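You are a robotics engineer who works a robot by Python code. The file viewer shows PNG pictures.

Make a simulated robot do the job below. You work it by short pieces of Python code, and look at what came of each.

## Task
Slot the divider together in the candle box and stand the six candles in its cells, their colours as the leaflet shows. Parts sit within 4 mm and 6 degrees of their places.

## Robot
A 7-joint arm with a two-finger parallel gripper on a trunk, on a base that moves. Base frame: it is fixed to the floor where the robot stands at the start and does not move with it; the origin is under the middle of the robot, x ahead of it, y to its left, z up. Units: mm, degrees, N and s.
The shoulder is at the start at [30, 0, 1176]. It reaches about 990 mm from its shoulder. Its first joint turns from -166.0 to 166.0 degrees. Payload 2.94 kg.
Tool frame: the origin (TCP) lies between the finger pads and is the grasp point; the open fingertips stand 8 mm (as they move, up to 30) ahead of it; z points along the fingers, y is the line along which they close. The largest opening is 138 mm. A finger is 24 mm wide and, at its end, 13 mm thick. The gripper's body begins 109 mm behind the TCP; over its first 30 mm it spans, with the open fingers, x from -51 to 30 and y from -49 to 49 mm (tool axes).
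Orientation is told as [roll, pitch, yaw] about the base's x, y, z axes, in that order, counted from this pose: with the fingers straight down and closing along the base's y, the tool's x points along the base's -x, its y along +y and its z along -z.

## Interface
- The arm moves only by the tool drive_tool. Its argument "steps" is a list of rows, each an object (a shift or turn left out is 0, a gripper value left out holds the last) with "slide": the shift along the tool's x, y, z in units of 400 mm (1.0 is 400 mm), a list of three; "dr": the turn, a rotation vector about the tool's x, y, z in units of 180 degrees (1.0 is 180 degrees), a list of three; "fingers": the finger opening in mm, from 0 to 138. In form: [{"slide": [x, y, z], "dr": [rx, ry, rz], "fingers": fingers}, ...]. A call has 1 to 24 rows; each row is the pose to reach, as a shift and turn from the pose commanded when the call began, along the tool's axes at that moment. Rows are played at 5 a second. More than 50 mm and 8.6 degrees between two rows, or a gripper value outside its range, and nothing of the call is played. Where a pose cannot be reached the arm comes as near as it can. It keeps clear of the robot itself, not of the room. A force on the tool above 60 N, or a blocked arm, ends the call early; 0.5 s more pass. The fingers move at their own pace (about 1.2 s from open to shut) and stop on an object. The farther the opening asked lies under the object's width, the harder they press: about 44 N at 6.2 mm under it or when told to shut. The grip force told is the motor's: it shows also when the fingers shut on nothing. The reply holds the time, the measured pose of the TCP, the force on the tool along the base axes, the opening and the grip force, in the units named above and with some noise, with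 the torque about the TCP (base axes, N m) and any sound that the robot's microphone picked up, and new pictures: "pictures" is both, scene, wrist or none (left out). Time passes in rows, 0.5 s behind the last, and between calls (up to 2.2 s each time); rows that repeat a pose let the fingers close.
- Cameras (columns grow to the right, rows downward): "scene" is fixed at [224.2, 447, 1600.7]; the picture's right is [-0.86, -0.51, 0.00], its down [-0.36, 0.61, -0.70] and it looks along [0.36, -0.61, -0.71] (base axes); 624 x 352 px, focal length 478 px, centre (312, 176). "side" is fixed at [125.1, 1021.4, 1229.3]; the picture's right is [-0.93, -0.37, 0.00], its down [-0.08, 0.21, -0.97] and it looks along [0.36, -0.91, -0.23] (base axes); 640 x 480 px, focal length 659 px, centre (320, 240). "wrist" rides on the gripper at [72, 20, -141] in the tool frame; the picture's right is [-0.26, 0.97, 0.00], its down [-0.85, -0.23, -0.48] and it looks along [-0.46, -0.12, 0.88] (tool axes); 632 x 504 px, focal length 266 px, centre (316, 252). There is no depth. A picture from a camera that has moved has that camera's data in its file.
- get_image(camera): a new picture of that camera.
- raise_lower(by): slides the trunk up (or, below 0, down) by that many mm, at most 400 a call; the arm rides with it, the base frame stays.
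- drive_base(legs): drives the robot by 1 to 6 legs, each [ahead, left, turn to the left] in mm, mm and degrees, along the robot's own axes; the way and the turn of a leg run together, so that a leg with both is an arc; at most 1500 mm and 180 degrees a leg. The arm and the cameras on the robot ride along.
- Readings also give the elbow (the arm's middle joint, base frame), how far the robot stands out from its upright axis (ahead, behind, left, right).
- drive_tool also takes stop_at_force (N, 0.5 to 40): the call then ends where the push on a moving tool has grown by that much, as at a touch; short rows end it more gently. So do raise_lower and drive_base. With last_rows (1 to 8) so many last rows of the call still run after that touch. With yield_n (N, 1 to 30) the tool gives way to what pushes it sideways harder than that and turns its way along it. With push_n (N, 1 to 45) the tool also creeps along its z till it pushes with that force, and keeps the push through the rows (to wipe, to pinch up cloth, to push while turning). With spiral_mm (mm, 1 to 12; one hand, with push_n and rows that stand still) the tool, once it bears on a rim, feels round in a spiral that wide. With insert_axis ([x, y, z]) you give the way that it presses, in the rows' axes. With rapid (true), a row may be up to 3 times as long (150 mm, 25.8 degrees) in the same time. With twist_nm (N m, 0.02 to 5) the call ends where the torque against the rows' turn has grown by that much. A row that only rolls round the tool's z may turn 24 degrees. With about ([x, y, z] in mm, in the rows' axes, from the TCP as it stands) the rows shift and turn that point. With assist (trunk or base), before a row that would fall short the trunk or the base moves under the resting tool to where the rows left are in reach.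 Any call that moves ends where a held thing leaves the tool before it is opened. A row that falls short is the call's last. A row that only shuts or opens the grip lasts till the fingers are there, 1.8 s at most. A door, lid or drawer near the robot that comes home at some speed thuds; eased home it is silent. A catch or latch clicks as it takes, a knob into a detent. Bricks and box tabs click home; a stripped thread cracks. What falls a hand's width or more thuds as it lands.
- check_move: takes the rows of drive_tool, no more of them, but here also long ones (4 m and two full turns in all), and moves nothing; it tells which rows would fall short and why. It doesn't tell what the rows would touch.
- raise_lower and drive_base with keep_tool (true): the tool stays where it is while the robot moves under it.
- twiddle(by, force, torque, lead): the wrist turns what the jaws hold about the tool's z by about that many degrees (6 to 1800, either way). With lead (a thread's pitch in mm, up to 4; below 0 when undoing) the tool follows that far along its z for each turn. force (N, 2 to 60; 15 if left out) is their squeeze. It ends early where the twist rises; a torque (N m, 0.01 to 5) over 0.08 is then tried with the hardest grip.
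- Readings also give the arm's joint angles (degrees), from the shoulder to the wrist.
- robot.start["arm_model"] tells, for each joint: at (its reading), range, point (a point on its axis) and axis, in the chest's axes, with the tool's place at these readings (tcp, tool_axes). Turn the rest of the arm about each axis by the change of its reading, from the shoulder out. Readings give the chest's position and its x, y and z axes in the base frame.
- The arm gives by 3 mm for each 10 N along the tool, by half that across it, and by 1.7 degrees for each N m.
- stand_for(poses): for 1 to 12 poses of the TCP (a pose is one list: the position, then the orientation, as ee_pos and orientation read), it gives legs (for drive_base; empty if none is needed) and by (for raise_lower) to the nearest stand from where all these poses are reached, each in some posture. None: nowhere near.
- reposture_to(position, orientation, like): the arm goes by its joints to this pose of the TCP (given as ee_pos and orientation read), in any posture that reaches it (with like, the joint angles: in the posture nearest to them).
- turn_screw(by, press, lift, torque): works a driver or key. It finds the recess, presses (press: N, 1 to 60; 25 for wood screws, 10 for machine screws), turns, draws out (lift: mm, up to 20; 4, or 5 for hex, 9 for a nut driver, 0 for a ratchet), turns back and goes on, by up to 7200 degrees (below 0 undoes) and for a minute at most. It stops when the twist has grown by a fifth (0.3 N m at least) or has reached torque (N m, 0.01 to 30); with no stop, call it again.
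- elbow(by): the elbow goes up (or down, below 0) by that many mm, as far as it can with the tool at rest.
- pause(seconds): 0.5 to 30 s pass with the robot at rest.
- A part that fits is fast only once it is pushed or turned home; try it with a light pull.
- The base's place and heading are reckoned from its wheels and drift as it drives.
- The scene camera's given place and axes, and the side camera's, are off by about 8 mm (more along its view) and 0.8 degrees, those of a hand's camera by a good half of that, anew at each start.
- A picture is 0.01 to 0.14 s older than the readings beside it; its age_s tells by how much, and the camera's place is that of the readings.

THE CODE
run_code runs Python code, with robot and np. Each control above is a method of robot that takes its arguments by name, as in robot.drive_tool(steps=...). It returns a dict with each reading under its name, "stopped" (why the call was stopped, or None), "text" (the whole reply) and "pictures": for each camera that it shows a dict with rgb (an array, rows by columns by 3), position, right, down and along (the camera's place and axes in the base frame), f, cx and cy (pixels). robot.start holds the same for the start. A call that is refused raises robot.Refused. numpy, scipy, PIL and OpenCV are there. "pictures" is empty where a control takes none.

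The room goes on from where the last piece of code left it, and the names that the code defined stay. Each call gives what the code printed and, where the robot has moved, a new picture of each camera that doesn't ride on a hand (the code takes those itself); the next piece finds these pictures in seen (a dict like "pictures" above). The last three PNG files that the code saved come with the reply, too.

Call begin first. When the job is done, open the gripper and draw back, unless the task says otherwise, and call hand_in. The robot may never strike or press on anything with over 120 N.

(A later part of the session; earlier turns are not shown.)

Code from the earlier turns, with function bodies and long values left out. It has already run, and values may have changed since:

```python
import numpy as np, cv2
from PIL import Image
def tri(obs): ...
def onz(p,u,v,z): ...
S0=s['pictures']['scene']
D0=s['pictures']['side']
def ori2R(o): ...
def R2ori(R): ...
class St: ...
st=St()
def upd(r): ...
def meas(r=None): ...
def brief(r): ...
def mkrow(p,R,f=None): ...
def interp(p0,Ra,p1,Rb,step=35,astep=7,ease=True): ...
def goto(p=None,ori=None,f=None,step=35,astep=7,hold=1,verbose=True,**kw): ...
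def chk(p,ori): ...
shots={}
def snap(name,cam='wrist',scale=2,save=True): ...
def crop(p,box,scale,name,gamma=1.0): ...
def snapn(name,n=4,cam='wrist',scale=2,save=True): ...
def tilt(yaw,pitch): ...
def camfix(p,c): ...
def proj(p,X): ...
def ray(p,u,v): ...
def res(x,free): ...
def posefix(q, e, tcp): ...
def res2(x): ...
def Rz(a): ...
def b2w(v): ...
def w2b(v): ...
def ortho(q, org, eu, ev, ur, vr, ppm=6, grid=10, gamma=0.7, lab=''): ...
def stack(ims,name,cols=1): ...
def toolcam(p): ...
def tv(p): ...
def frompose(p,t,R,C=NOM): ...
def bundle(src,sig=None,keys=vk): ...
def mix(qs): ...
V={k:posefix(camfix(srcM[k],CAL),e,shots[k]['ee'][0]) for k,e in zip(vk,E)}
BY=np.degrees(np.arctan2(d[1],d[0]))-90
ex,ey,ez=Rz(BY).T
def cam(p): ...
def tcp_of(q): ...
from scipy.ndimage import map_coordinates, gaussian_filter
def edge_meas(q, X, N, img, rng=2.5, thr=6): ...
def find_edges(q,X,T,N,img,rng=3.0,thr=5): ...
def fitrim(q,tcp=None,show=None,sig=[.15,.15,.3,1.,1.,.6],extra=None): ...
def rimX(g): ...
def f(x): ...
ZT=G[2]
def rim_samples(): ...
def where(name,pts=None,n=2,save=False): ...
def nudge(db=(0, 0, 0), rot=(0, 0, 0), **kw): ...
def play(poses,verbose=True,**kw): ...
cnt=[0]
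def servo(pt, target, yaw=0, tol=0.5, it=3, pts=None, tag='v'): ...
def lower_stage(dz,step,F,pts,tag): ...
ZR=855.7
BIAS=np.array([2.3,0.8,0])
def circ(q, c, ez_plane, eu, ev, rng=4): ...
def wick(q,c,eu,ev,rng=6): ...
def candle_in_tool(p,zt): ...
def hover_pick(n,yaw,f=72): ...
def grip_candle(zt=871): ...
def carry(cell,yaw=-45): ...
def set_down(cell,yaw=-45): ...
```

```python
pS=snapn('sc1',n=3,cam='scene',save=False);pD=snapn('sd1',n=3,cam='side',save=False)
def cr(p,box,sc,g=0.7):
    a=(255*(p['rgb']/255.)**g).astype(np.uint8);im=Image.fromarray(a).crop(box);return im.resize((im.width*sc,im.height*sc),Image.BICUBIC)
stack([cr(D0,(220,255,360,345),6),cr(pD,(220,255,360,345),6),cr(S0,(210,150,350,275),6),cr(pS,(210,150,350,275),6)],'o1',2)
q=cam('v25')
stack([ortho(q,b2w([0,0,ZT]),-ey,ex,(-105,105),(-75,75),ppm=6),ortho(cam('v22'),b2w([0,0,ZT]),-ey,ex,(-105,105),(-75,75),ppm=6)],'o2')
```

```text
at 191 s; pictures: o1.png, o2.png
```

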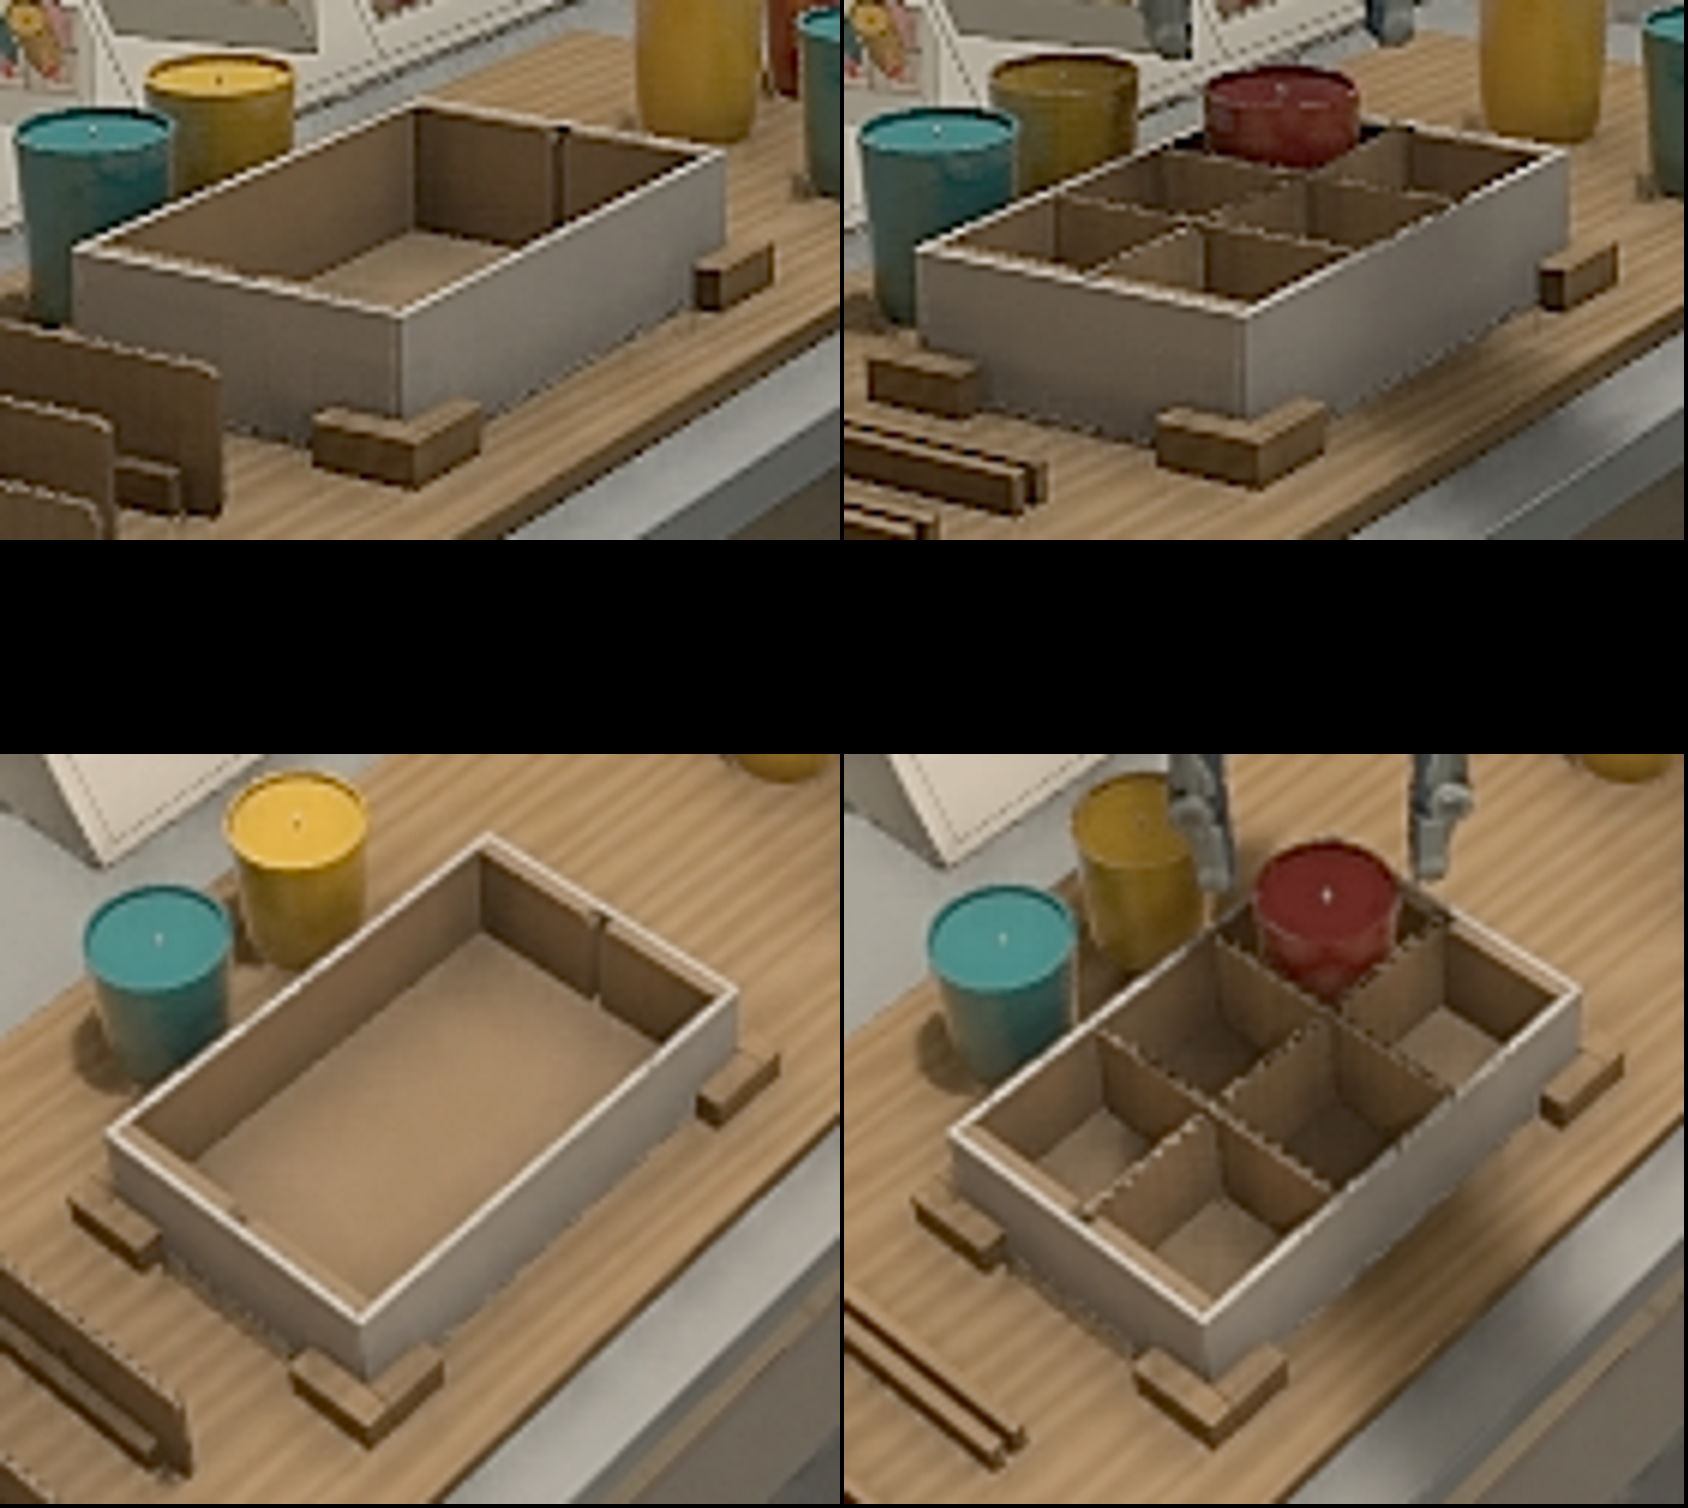

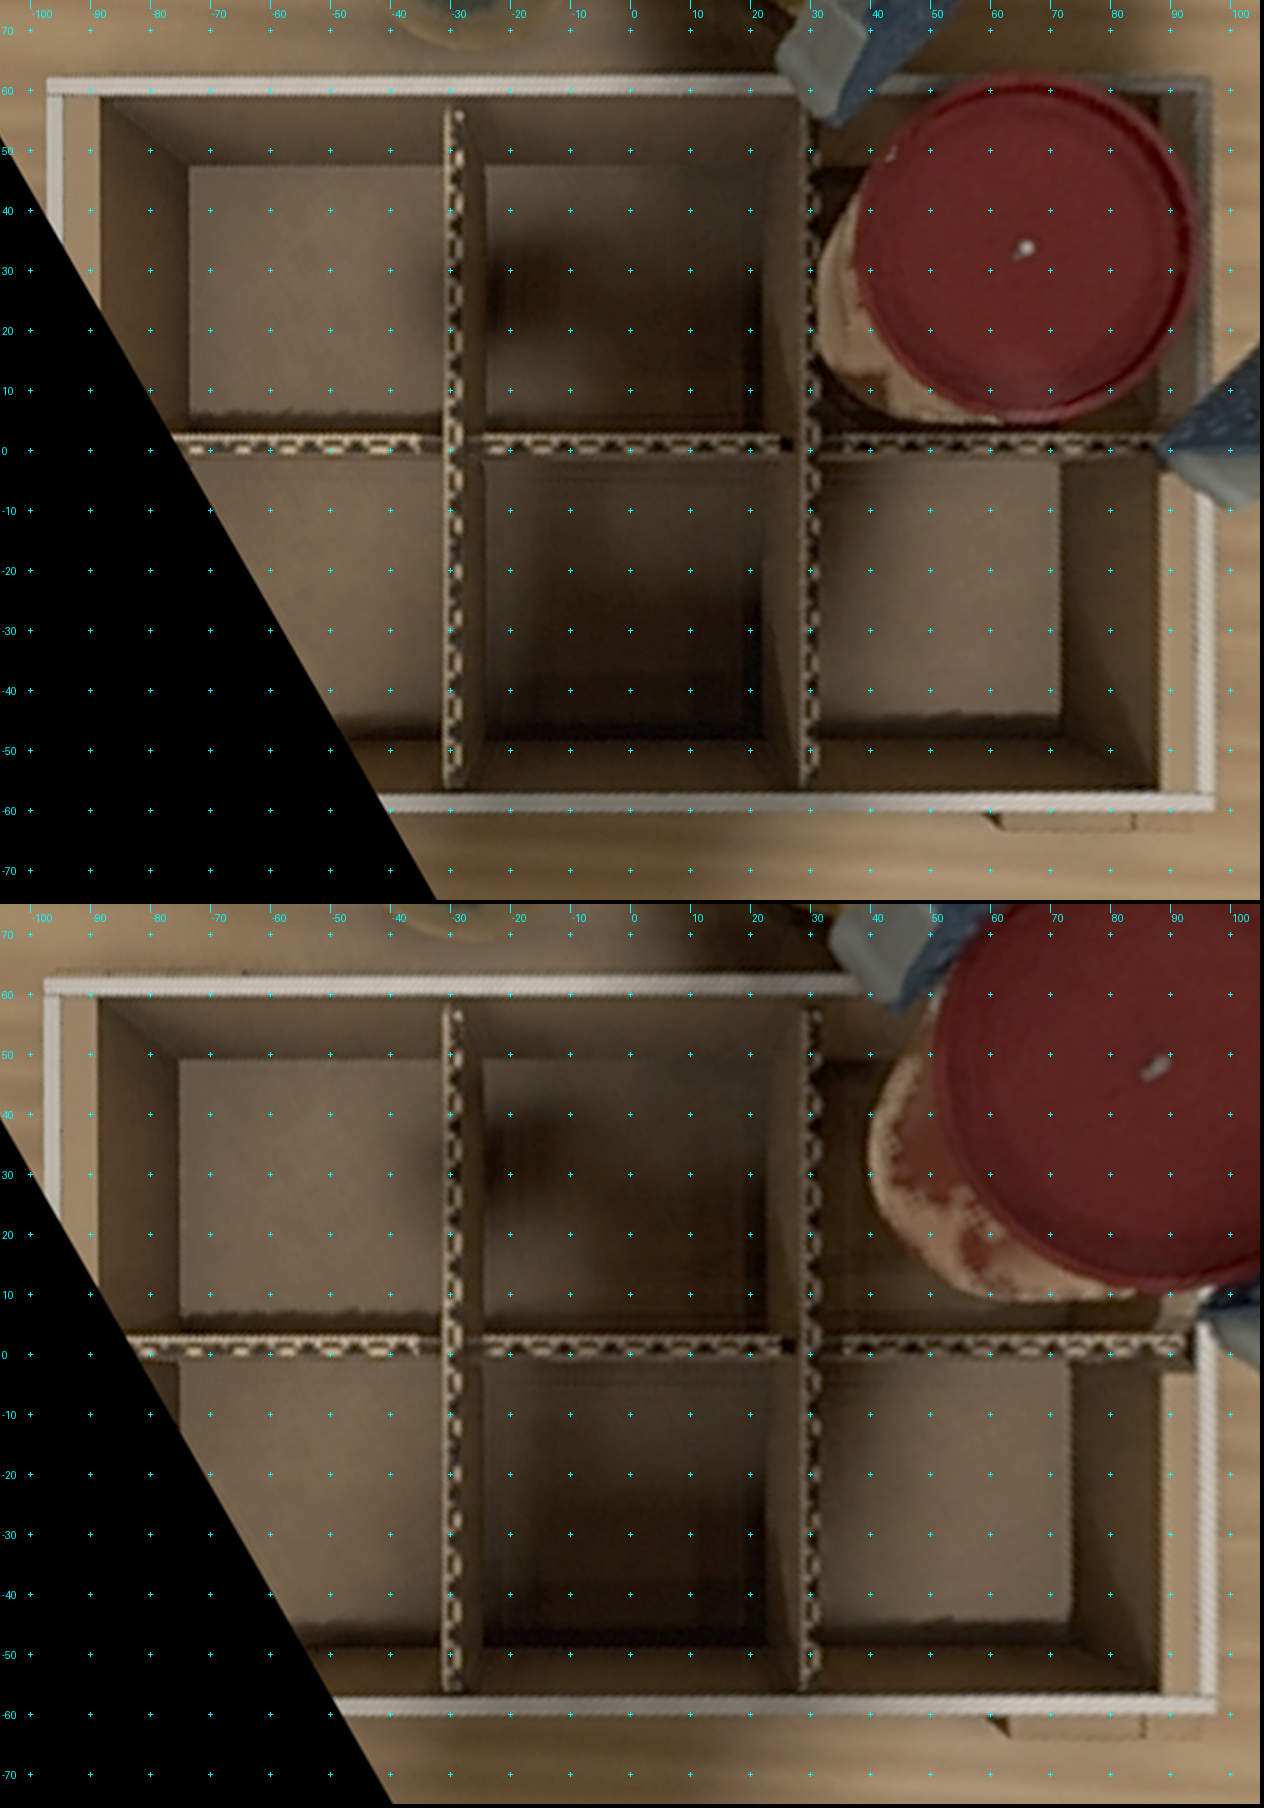

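```python
def fitrim(q,tcp=None,show=None,sig=[.1,.1,.3,1.,1.,.6],dbg=False):
    if tcp is None: tcp=tcp_of(q)[0]
    X,T,N=rim_samples();img=q['rgb'][...,2].astype(float)
    e=np.zeros(6)
    for it,rng in enumerate((3,2,1.5)):
        q2=posefix(q,e,tcp);m,n,ok,gm=find_edges(q2,X,T,N,img,rng,thr=12)
        c=(m-n*2.5-0.5);col=np.stack([map_coordinates(q['rgb'][...,k].astype(float),[c[:,1],c[:,0]],order=1) for k in range(3)],1)
        ok&=(col[:,0]>col[:,2]*1.3)&(col[:,0]<col[:,1]*1.9)
        rf=lambda e:((proj(posefix(q,e,tcp),X)-m)*n).sum(1)
        for j in range(8):
            r0=rf(e);J=np.stack([(rf(e+np.eye(6)[k]*1e-3)-r0)/1e-3 for k in range(6)],1)
            w=ok/(1+(r0/(0.3 if (it or j>3) else 1.5))**2)/0.6**2
            Pm=np.diag(1/np.array(sig)**2)
            e=e-np.linalg.solve(J.T@(J*w[:,None])+Pm,J.T@(w*r0)+Pm@e)
    rr=rf(e)
    if dbg: print(np.where(ok,rr,np.nan).round(2))
    return posefix(q,e,tcp),e,int(ok.sum()),float(np.median(abs(rr[ok]))) if ok.any() else 9
for k in('v23','v24','v25'):
    q,e,n,m=fitrim(cam(k),dbg=(k!='v24'));V[k]=q;t,R=tcp_of(q);print(k,e,n,m,w2b(t),R2ori(Rz(-BY)@R))
cell=(30,-60)
c,sc=circ(V['v25'],b2w([*cell,859]),None,ex,ey);w,ws=wick(V['v25'],b2w([*cell,859]),ex,ey);print('  placed off by',c,w)
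```

```text
[ 0.01  0.01  0.01  0.01  0.01  0.01  0.01  0.01  0.01  0.01  0.01  0.01  0.01  0.01  0.01  0.01  0.13  0.01  0.01  0.01  0.01  0.13  0.01  0.13
  0.13  0.01  0.13  0.01  0.01  0.    0.    0.    0.    0.    0.    0.    0.    0.   -0.12 -0.12   nan   nan   nan   nan   nan   nan   nan   nan
   nan   nan   nan   nan   nan   nan   nan   nan   nan   nan   nan   nan   nan   nan   nan   nan   nan   nan   nan   nan   nan   nan   nan   nan
   nan   nan   nan   nan  0.12  0.12 -0.13  0.12 -0.    0.25 -0.    0.12  0.12 -0.   -0.   -0.   -0.   -0.   -0.   -0.   -0.    0.    0.    0.
  0.    0.    0.    0.    0.    0.    0.    0.    0.    0.    0.    0.    0.    0.    0.    0.    0.    0.    0.03  0.03 -0.1   0.03  0.03  0.03
  0.03 -0.1   0.03  0.03  0.03  0.03  0.03  0.03  0.03  0.03   nan   nan   nan   nan   nan   nan   nan   nan   nan   nan   nan   nan   nan   nan
   nan   nan   nan   nan   nan   nan   nan   nan   nan   nan   nan   nan   nan   nan   nan   nan   nan   nan   nan   nan   nan   nan   nan   nan
   nan   nan   nan   nan   nan   nan   nan   nan  0.07  0.07]
v23 [ 0.02  0.01 -0.06 -0.25  0.33  0.83] 96 0.0071781419579865485 [ 29.15 -58.61 881.26] [  0.14   0.22 -44.92]
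v24 [ 0.01  0.01 -0.14 -0.5  -0.07  0.48] 93 0.003222935048139515 [ 29.4  -59.05 873.93] [  0.1    0.24 -44.92]
[ 0.    0.    0.    0.    0.    0.    0.    0.    0.    0.    0.   -0.12  0.    0.    0.    0.    0.    0.    0.    0.    0.13  0.13  0.13  0.13
  0.    0.    0.    0.13  0.    0.    0.    0.    0.    0.    0.    0.    0.    0.    0.    0.   -0.12 -0.12   nan   nan   nan   nan   nan   nan
   nan   nan   nan   nan   nan   nan   nan   nan   nan   nan   nan   nan   nan   nan   nan   nan   nan   nan   nan   nan   nan   nan -0.13 -0.13
   nan   nan   nan   nan -0.   -0.   -0.    0.12  0.12 -0.    0.12 -0.   -0.   -0.   -0.   -0.   -0.   -0.   -0.   -0.   -0.   -0.   -0.   -0.
 -0.   -0.   -0.   -0.   -0.   -0.   -0.   -0.   -0.   -0.   -0.   -0.   -0.   -0.   -0.   -0.   -0.    0.   -0.01 -0.01 -0.01 -0.01 -0.01 -0.01
 -0.01 -0.13 -0.01 -0.01 -0.01 -0.01 -0.01 -0.01 -0.01  0.12 -0.01 -0.01 -0.01 -0.01   nan   nan   nan   nan   nan   nan   nan   nan   nan -0.
  0.12  0.37   nan   nan   nan   nan   nan   nan   nan   nan   nan   nan   nan   nan   nan   nan   nan   nan   nan   nan   nan   nan   nan   nan
   nan   nan   nan   nan  0.01  0.01  0.01  0.01  0.01  0.01]
v25 [ 0.01  0.01 -0.08 -1.06  0.2   0.25] 111 0.0026446967427257474 [ 29.19 -58.72 902.3 ] [  0.12   0.19 -44.92]
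  placed off by [-1.   0.2] [-1.   0.1]
at 191 s; pictures: none, as the robot has not moved
```

```python
hover_pick('y2',-42,f=68)
grip_candle()
carry((30,0))
```

```text
t 194.4 pos [719.8, -151.6, 895.8] ori [0.3, 0.1, -51.8] F [0.2, 0.6, 0.0] M [0.01, -0.02, 0.06] gap 68.2 gf 0.4 stop None
   >> mean force: [-0.05, -0.03, 0.07]
   >> joints allow a turn about the tool's z of: [140.0, -210.0]
  candle in tool: rim [-0.1 -0.1] 12.3 wick [ 0.1 -0.1] 48.3
  offset (box) [0.26 0.26]
t 196.1 pos [720.8, -152.6, 871.0] ori [0.3, 0.1, -51.8] F [0.4, -0.2, -0.3] M [0.02, 0.03, 0.01] gap 68.2 gf 0.1 stop None
   >> mean force: [-0.05, -0.06, -0.47]
   >> joints allow a turn about the tool's z of: [140.0, -210.0]
t 198.7 pos [721.0, -152.7, 871.2] ori [0.3, 0.1, -51.8] F [-0.4, -0.1, -0.5] M [0.02, 0.02, 0.0] gap 52.6 gf 21.3 stop None
   >> mean force: [0.2, 0.28, 0.25]
   >> joints allow a turn about the tool's z of: [140.0, -210.0]
rim at tool z 15.252340590835047
  candle in tool: rim [ 0.1 -0.2] 11.7 wick [ 0.3 -0.2] 29.4
t 200.6 pos [721.7, -152.6, 882.7] ori [0.3, 0.1, -51.8] F [0.2, 0.7, -2.2] M [-0.02, -0.01, 0.04] gap 52.6 gf 20.9 stop None
   >> mean force: [-0.02, 0.01, -1.24]
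   >> joints allow a turn about the tool's z of: [140.0, -210.0]
  candle in tool: rim [ 0.1 -0.1] 11.1 wick [ 0.3 -0.3] 28.1
t 205.7 pos [652.5, -93.5, 927.7] ori [0.1, 0.2, -54.9] F [-0.2, 0.7, -1.5] M [-0.04, 0.0, 0.01] gap 52.6 gf 21.1 stop None
   >> mean force: [0.25, -0.21, -1.61]
   >> joints allow a turn about the tool's z of: [150.0, -240.0]
  candle in tool: rim [ 0.2 -0.3] 11.8 wick [ 0.3 -0.2] 38.9
v30 tcp(box) [ 31.03   0.26 927.47] ori(box) [  0.12   0.24 -45.03] | cmd [ 32.44   0.8  927.  ] | e [-0.    0.   -0.07 -0.22 -0.31  0.13] 128 0.0
     [np.float64(0.19999999999999984), np.float64(-0.30000000000000016), np.float64(15.252340590835047)] -> [ 30.66   0.26 912.21]
     [np.float64(0.19999999999999984), np.float64(-0.30000000000000016), np.float64(78.25234059083505)] -> [ 30.57   0.54 849.21]
   err [-0.66 -0.26] [-0.26 -0.08  0.03]
at 206 s; pictures: scene, side, o1.png, v.png
```

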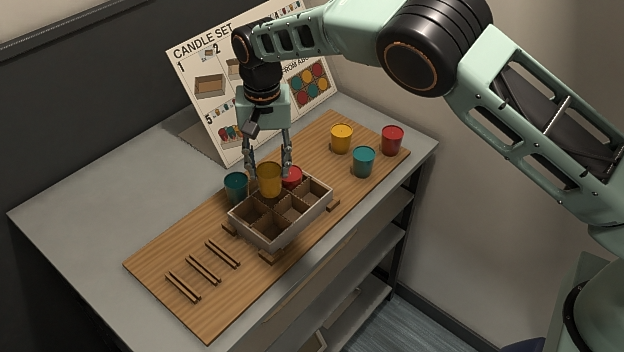

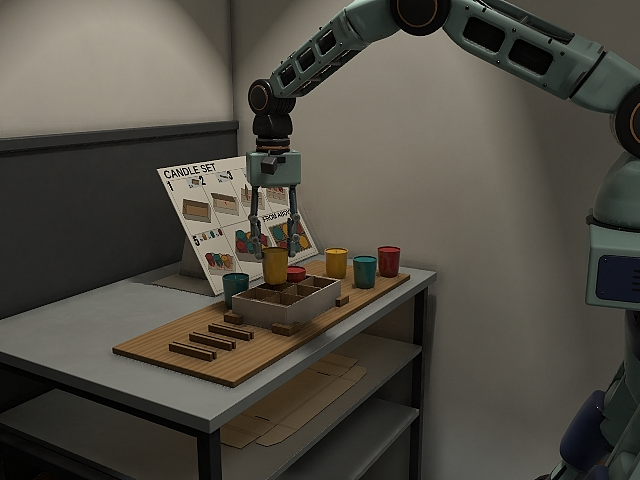

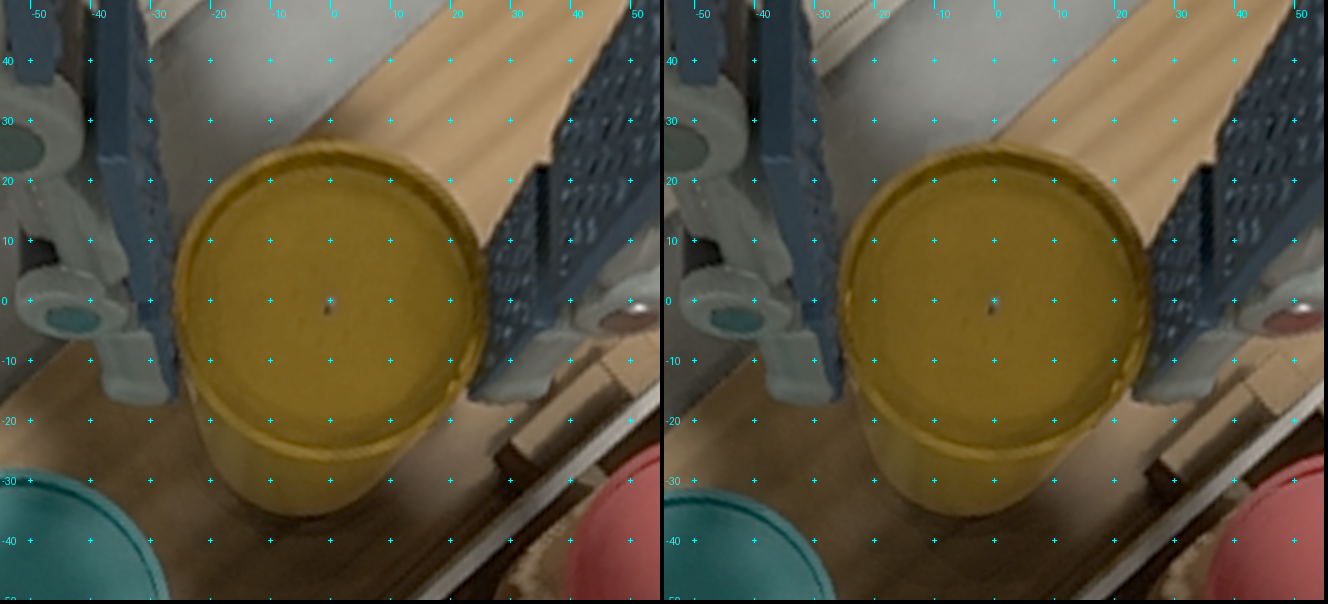

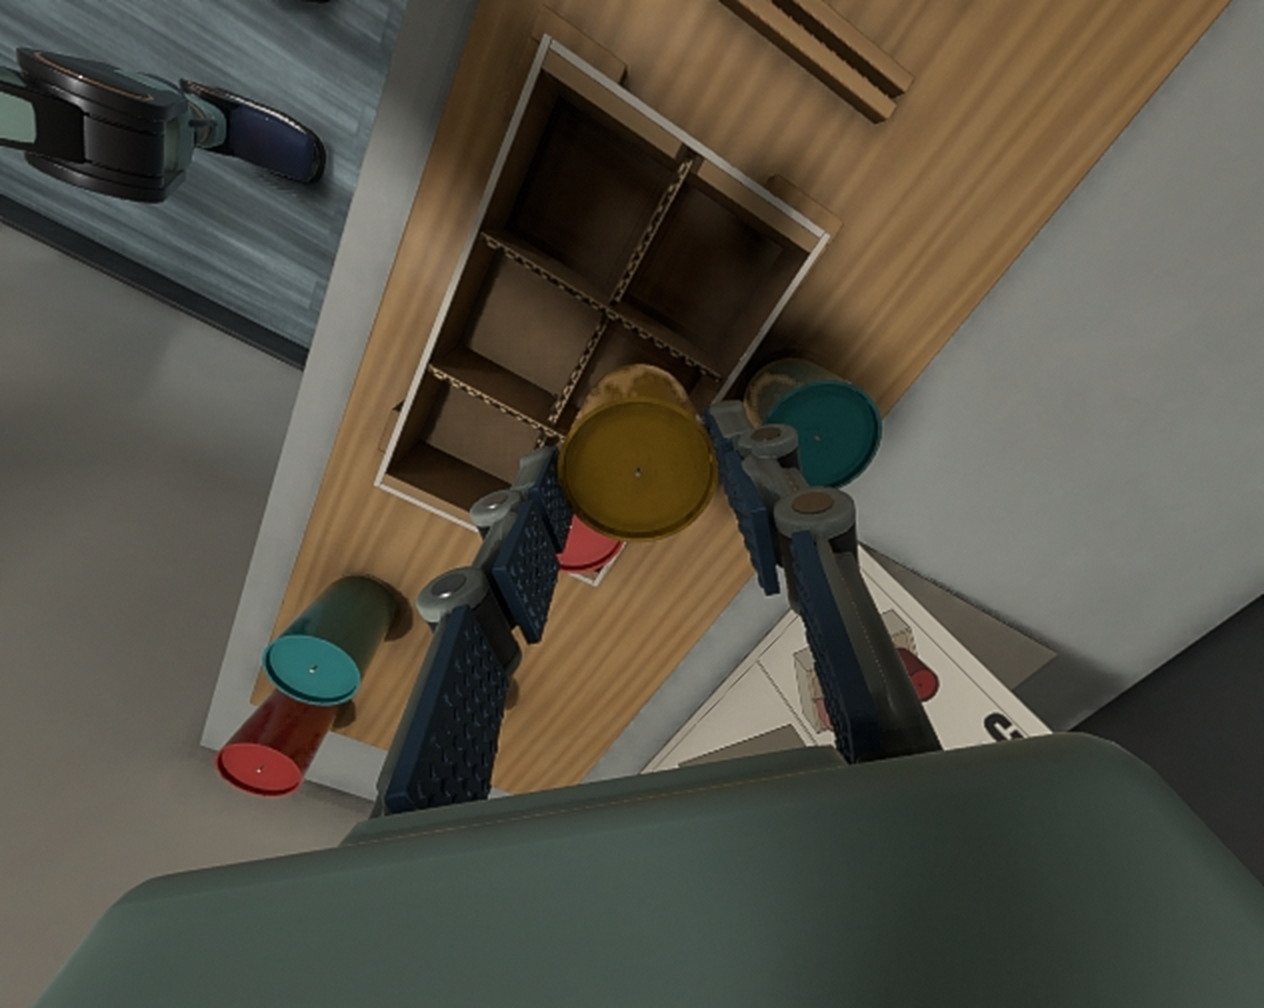

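```python
set_down((30,0))
hover_pick('t2',-10,f=68)
grip_candle()
carry((30,60))
```

```text
t 208.9 pos [651.7, -93.9, 880.2] ori [0.1, 0.2, -54.9] F [-0.2, 0.3, -1.0] M [-0.02, 0.02, 0.01] gap 52.6 gf 21.1 stop None
   >> mean force: [0.27, -0.2, -1.31]
   >> joints allow a turn about the tool's z of: [150.0, -240.0]
v31 tcp(box) [ 30.17  -0.24 879.78] ori(box) [  0.13   0.21 -45.03] | cmd [ 32.44   0.8  880.25] | e [ 0.02 -0.   -0.04 -0.54 -0.   -0.05] 127 0.0
   err [0.19 0.25] [-0.25 -0.06  0.03]
t 211.7 pos [651.8, -94.8, 872.9] ori [0.1, 0.2, -54.9] F [0.2, -0.4, -0.1] M [-0.01, 0.01, 0.01] gap 52.6 gf 21.2 stop stopped in row 11: the force on the tool changed by as much as was asked; the commanded pose now lies on the row's line, as far along as the tool got
   >> joints allow a turn about the tool's z of: [150.0, -240.0]
   >> stopped in row 11: the force on the tool changed by as much as was asked; the commanded pose now lies on the row's line, as far along as the tool got
v32 tcp(box) [ 30.66   0.15 874.  ] ori(box) [  0.11   0.25 -45.03] | cmd [ 32.44   0.8  872.9 ] | e [ 0.01  0.02 -0.06  0.21  0.89  1.12] 127 0.0
  foot [ 30.17   0.43 795.75]
  candle in tool: rim [ 0.1 -0.3] 12.2 wick [ 0.2 -0.2] 37.5
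t 213.1 pos [651.8, -94.8, 872.9] ori [0.1, 0.2, -54.9] F [0.2, 0.4, 0.2] M [0.01, 0.0, -0.04] gap 62.1 gf 0.1 stop None
   >> mean force: [0.08, 0.21, 0.01]
   >> joints allow a turn about the tool's z of: [150.0, -240.0]
t 215.1 pos [651.9, -95.2, 903.2] ori [0.1, 0.2, -54.9] F [-0.1, -0.5, 0.2] M [0.0, 0.0, 0.0] gap 62.4 gf 0.1 stop None
   >> mean force: [-0.14, -0.33, 0.01]
   >> joints allow a turn about the tool's z of: [150.0, -240.0]
v33 tcp(box) [ 30.71  -0.2  902.49] ori(box) [  0.1    0.22 -45.03] | cmd [ 32.44   0.8  900.9 ] | e [ 0.02 -0.   -0.03 -0.67  0.58 -0.2 ] 138 0.0
  placed off by [0.3 0.4] [0.1 0.4]
t 218.9 pos [729.9, -76.3, 896.8] ori [0.0, 0.0, -19.8] F [-0.2, 0.1, 0.7] M [0.02, 0.0, 0.02] gap 68.0 gf 0.2 stop None
   >> mean force: [0.16, -0.27, -0.15]
   >> joints allow a turn about the tool's z of: [170.0, -190.0]
  candle in tool: rim [ 1.1 -0. ] 11.2 wick [1.1 0.1] 50.1
  offset (box) [-1.06  0.48]
  candle in tool: rim [-0.   0.2] 11.7 wick [0.1 0.3] 63.7
  offset (box) [0.08 0.46]
t 221.5 pos [729.6, -77.4, 871.8] ori [0.0, 0.0, -19.8] F [0.8, 0.1, 0.7] M [-0.04, 0.02, -0.02] gap 68.0 gf 0.1 stop None
   >> mean force: [-0.38, 0.04, -0.33]
   >> joints allow a turn about the tool's z of: [170.0, -190.0]
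t 224.3 pos [729.7, -77.2, 871.9] ori [0.0, 0.0, -19.8] F [-0.2, -0.3, -0.8] M [0.0, 0.01, -0.02] gap 52.4 gf 20.9 stop None
   >> mean force: [0.01, 0.29, 0.2]
   >> joints allow a turn about the tool's z of: [170.0, -190.0]
rim at tool z 15.866201462354411
  candle in tool: rim [-0.4 -0.3] 10.4 wick [-0.3 -0.2] 53.1
t 226.2 pos [729.4, -75.6, 884.1] ori [0.0, 0.0, -19.8] F [-0.5, -1.6, -1.0] M [0.0, 0.01, -0.03] gap 52.4 gf 20.8 stop None
   >> mean force: [0.04, 0.0, -1.27]
   >> joints allow a turn about the tool's z of: [170.0, -190.0]
  candle in tool: rim [-0.3 -0.3] 10.6 wick [-0.3 -0.2] 53.3
t 231.7 pos [662.5, -34.6, 928.8] ori [0.0, 0.0, -54.8] F [0.8, -0.1, -1.7] M [0.01, -0.01, 0.01] gap 52.4 gf 21.1 stop None
   >> mean force: [-0.13, 0.09, -1.28]
   >> joints allow a turn about the tool's z of: [150.0, -240.0]
  candle in tool: rim [-0.6 -0.5] 12.7 wick [-0.2 -0.2] 50.4
v39 tcp(box) [ 30.82  60.21 928.34] ori(box) [  0.05  -0.   -45.06] | cmd [ 32.3   61.22 927.  ] | e [ 0.01 -0.   -0.11 -0.29  0.03 -0.18] 124 0.01
     [np.float64(-0.6000000000000001), np.float64(-0.5000000000000001), np.float64(15.866201462354411)] -> [ 30.9   59.44 912.48]
     [np.float64(-0.6000000000000001), np.float64(-0.5000000000000001), np.float64(78.86620146235441)] -> [ 30.94  59.49 849.48]
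   err [-0.9   0.56] [-0.04  0.04  0.06]
v40 tcp(box) [ 30.21  59.53 927.75] ori(box) [  0.02   0.01 -45.09] | cmd [ 31.58  61.67 927.  ] | e [-0.01  0.03 -0.17 -1.24 -0.29  0.3 ] 124 0.01
     [np.float64(-0.6000000000000001), np.float64(-0.5000000000000001), np.float64(15.866201462354411)] -> [ 30.28  58.76 911.88]
     [np.float64(-0.6000000000000001), np.float64(-0.5000000000000001), np.float64(78.86620146235441)] -> [ 30.29  58.79 848.88]
   err [-0.28  1.24] [-0.03  0.01  0.09]
v41 tcp(box) [ 30.05  61.38 927.4 ] ori(box) [  0.02   0.02 -45.07] | cmd [ 31.36  62.66 927.  ] | e [ 0.04 -0.01 -0.16 -0.51  0.37 -0.59] 122 0.0
     [np.float64(-0.6000000000000001), np.float64(-0.5000000000000001), np.float64(15.866201462354411)] -> [ 30.12  60.61 911.53]
     [np.float64(-0.6000000000000001), np.float64(-0.5000000000000001), np.float64(78.86620146235441)] -> [ 30.11  60.64 848.53]
   err [-0.12 -0.61] [-0.03 -0.    0.07]
at 234 s; pictures: scene, side, v33.png, o1.png, v.png
```

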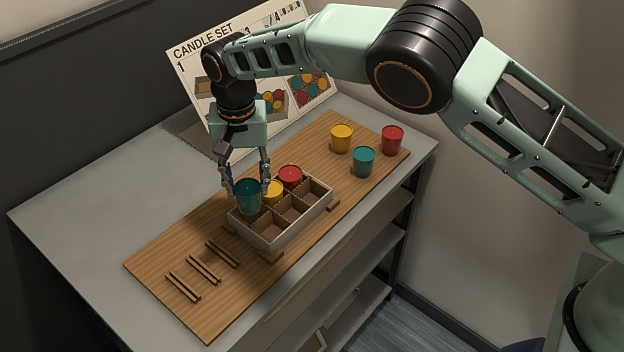

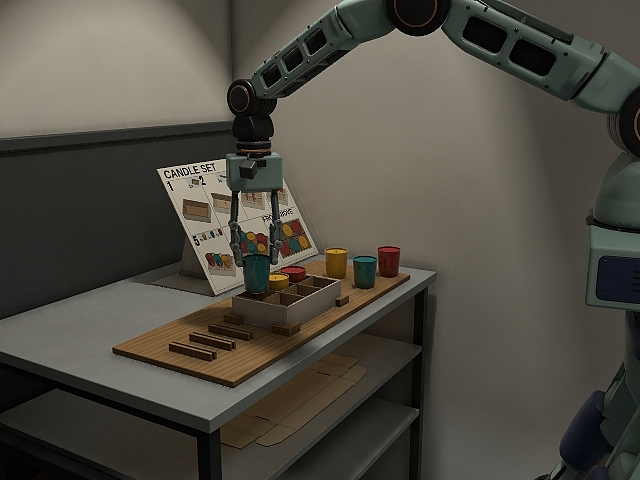

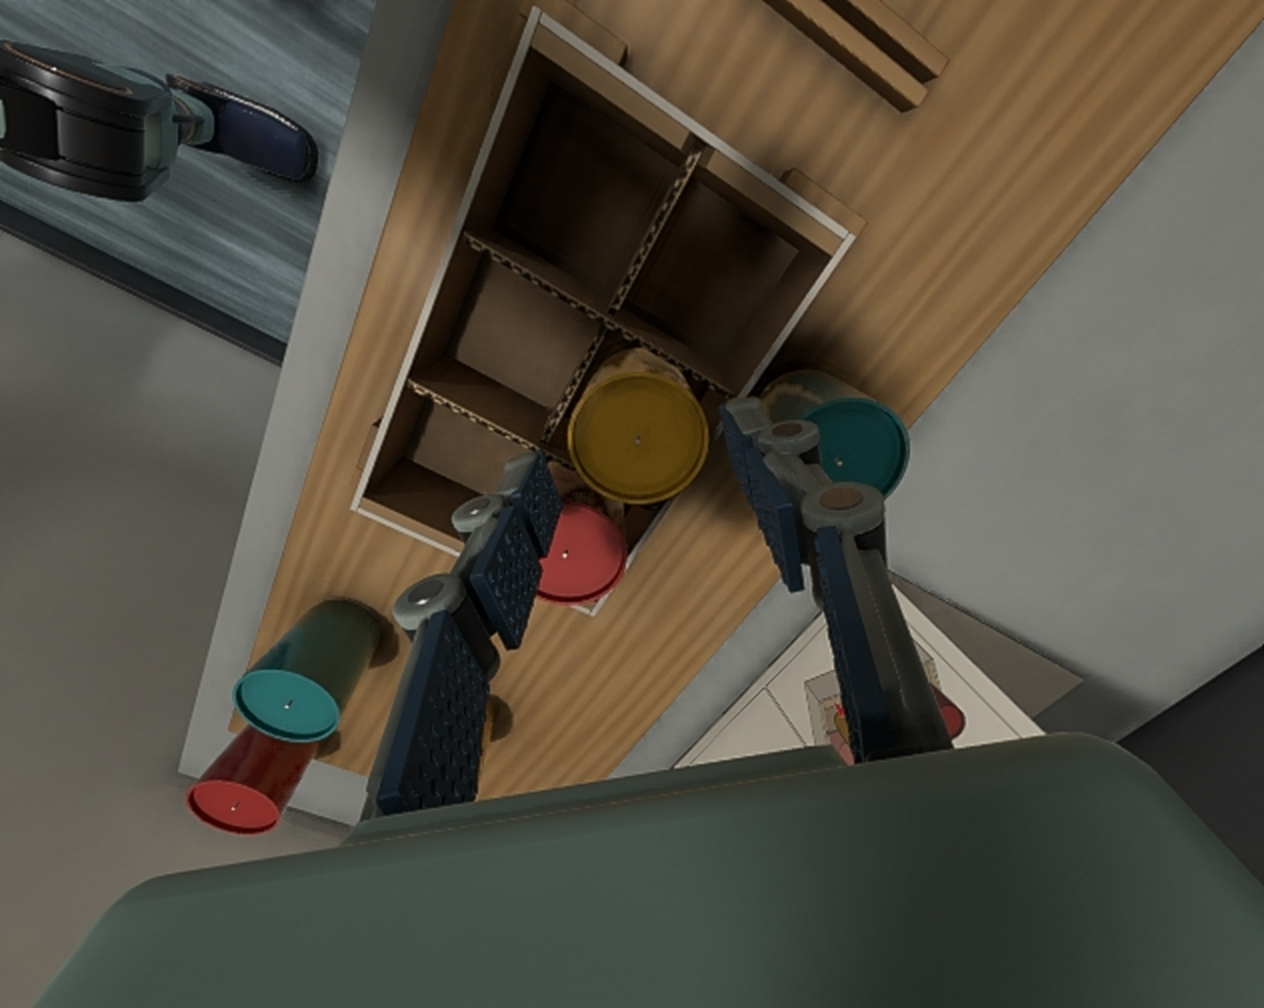

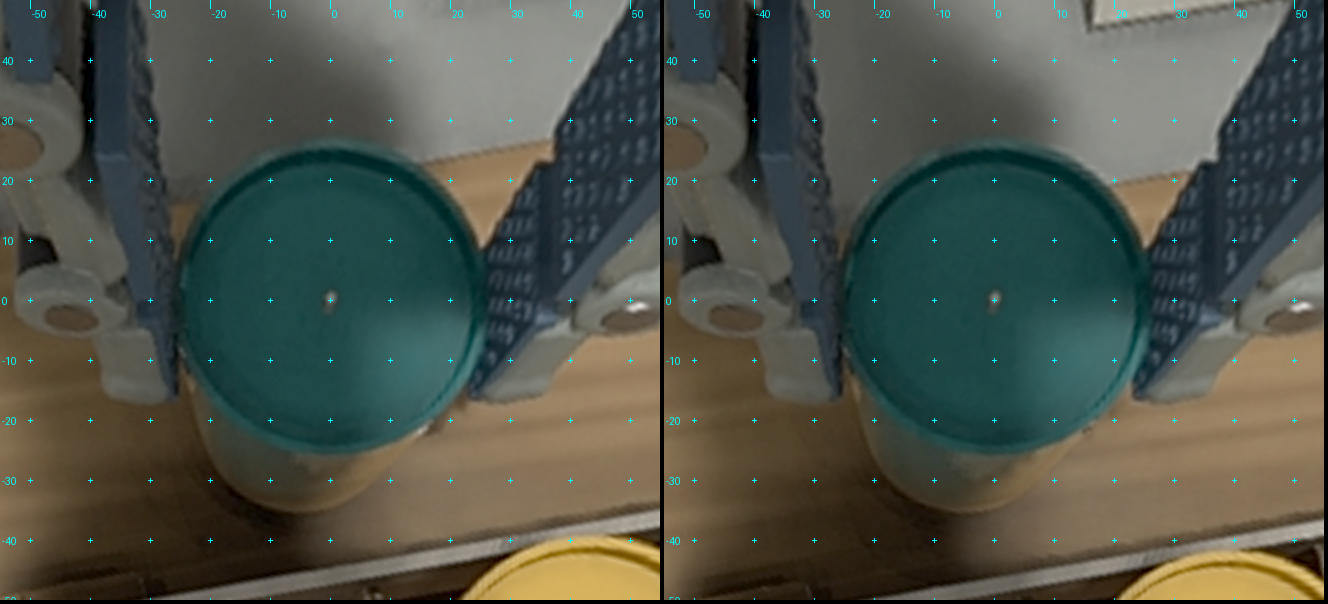

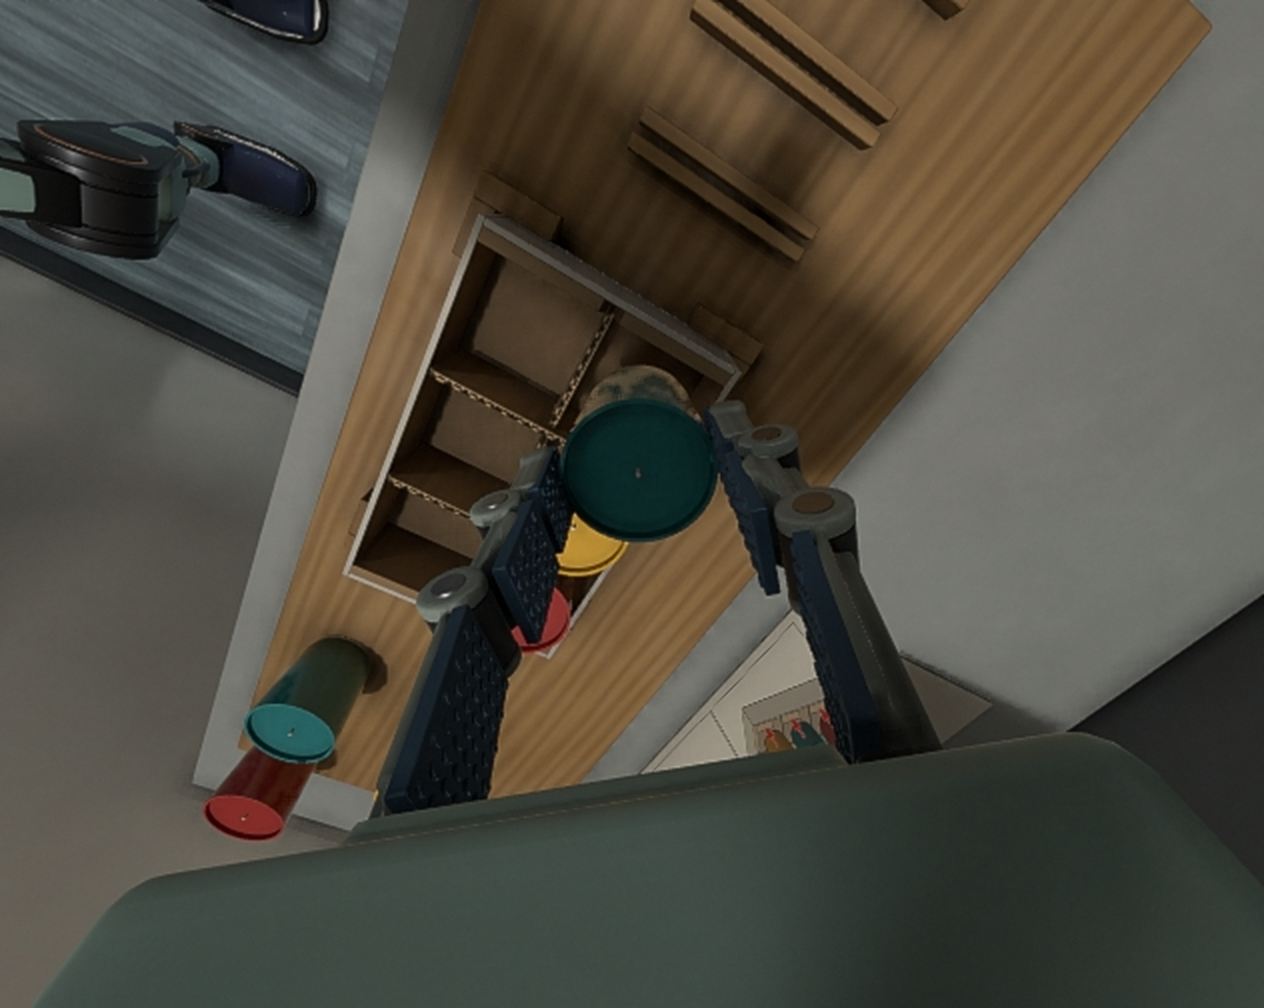

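```python
set_down((30,60))
hover_pick('y1',-45,f=70)
grip_candle()
carry((-30,-60))
```

```text
t 236.7 pos [661.0, -34.1, 881.4] ori [0.0, 0.0, -54.9] F [-0.5, 0.4, -1.4] M [0.02, 0.0, 0.01] gap 52.4 gf 21.5 stop None
   >> mean force: [-0.07, 0.29, -1.57]
   >> joints allow a turn about the tool's z of: [150.0, -250.0]
v42 tcp(box) [ 29.38  60.98 881.18] ori(box) [  0.02   0.05 -45.08] | cmd [ 31.36  62.66 880.87] | e [ 0.01 -0.   -0.09 -0.21  0.39 -0.3 ] 123 0.0
   err [ 0.56 -0.22] [-0.05 -0.02  0.08]
t 239.4 pos [661.6, -34.3, 874.9] ori [0.0, 0.0, -54.9] F [-0.1, -0.2, 0.2] M [-0.03, -0.01, -0.04] gap 52.4 gf 21.3 stop stopped in row 11: the force on the tool changed by as much as was asked; the commanded pose now lies on the row's line, as far along as the tool got
   >> joints allow a turn about the tool's z of: [150.0, -250.0]
   >> stopped in row 11: the force on the tool changed by as much as was asked; the commanded pose now lies on the row's line, as far along as the tool got
v43 tcp(box) [ 29.39  61.58 875.17] ori(box) [  0.01  -0.02 -45.08] | cmd [ 31.36  62.66 874.9 ] | e [-0.    0.01 -0.1  -0.89  0.43  0.13] 124 0.01
  foot [ 29.48  60.79 796.31]
  candle in tool: rim [-0.4 -0.2] 10.4 wick [-0.2 -0.2] 46.8
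t 241.0 pos [661.6, -34.3, 874.9] ori [-0.1, -0.1, -54.8] F [-0.8, 0.7, -0.1] M [-0.01, -0.01, 0.0] gap 62.0 gf 0.1 stop None
   >> mean force: [0.08, 0.0, -0.01]
   >> joints allow a turn about the tool's z of: [150.0, -250.0]
t 243.0 pos [661.9, -32.3, 901.5] ori [-0.1, -0.1, -54.8] F [0.5, 0.0, 1.3] M [0.02, 0.01, 0.0] gap 62.0 gf 0.1 stop None
   >> mean force: [0.24, -0.68, -0.03]
   >> joints allow a turn about the tool's z of: [150.0, -250.0]
v44 tcp(box) [ 29.27  62.04 902.3 ] ori(box) [ -0.06  -0.06 -45.05] | cmd [ 31.36  62.66 902.9 ] | e [-0.02  0.02 -0.07 -0.69  0.3   0.62] 127 0.01
  placed off by [-0.2  1.3] [-0.5  1.5]
t 247.6 pos [614.5, -339.4, 894.6] ori [-0.1, -0.2, -54.8] F [0.2, 0.8, 0.8] M [0.0, 0.0, 0.01] gap 70.1 gf 0.1 stop None
   >> mean force: [0.02, -0.22, -0.41]
   >> joints allow a turn about the tool's z of: [170.0, -210.0]
  candle in tool: rim [0.3 0.1] 12.8 wick [0.3 0.4] 35.9
  offset (box) [0.11 0.39]
t 249.3 pos [614.3, -339.7, 871.3] ori [-0.1, -0.2, -54.8] F [-0.3, 0.4, 0.7] M [0.01, 0.02, 0.0] gap 70.1 gf 0.2 stop None
   >> mean force: [-0.2, 0.28, 0.12]
   >> joints allow a turn about the tool's z of: [170.0, -210.0]
t 252.1 pos [614.5, -339.5, 871.4] ori [-0.1, -0.2, -54.8] F [0.0, -0.5, 0.1] M [-0.04, 0.01, 0.01] gap 52.4 gf 20.5 stop None
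   >> mean force: [0.03, 0.12, 0.16]
   >> joints allow a turn about the tool's z of: [170.0, -210.0]
rim at tool z 15.859058157120103
  candle in tool: rim [-0.7 -0.3] 11.3 wick [-0.5 -0.3] 37.7
t 254.0 pos [614.8, -339.4, 882.6] ori [-0.1, -0.1, -54.8] F [-0.1, -0.3, -1.7] M [-0.01, 0.02, 0.02] gap 52.4 gf 21.1 stop None
   >> mean force: [-0.03, 0.13, -1.27]
   >> joints allow a turn about the tool's z of: [170.0, -210.0]
  candle in tool: rim [-0.7 -0.2] 11.0 wick [-0.5 -0.3] 38.2
t 260.0 pos [581.4, -142.7, 926.5] ori [0.1, 0.2, -55.0] F [-0.2, -0.8, -1.0] M [0.0, 0.01, 0.0] gap 52.4 gf 21.1 stop None
   >> mean force: [-0.17, -0.16, -1.4]
   >> joints allow a turn about the tool's z of: [170.0, -250.0]
  candle in tool: rim [-0.6 -0.2] 11.7 wick [-0.3 -0.2] 26.3
v49 tcp(box) [-30.06 -59.44 927.05] ori(box) [  0.12   0.21 -45.13] | cmd [-28.05 -58.56 927.  ] | e [ 0.02 -0.   -0.04 -0.42  0.65  0.36] 79 0.02
     [np.float64(-0.6000000000000001), np.float64(-0.20000000000000007), np.float64(15.859058157120103)] -> [-29.79 -59.94 911.19]
     [np.float64(-0.6000000000000001), np.float64(-0.20000000000000007), np.float64(78.8590581571201)] -> [-29.86 -59.69 848.19]
   err [-0.21 -0.06] [-0.23 -0.06  0.13]
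at 260 s; pictures: scene, side, v44.png, o1.png, v.png
```

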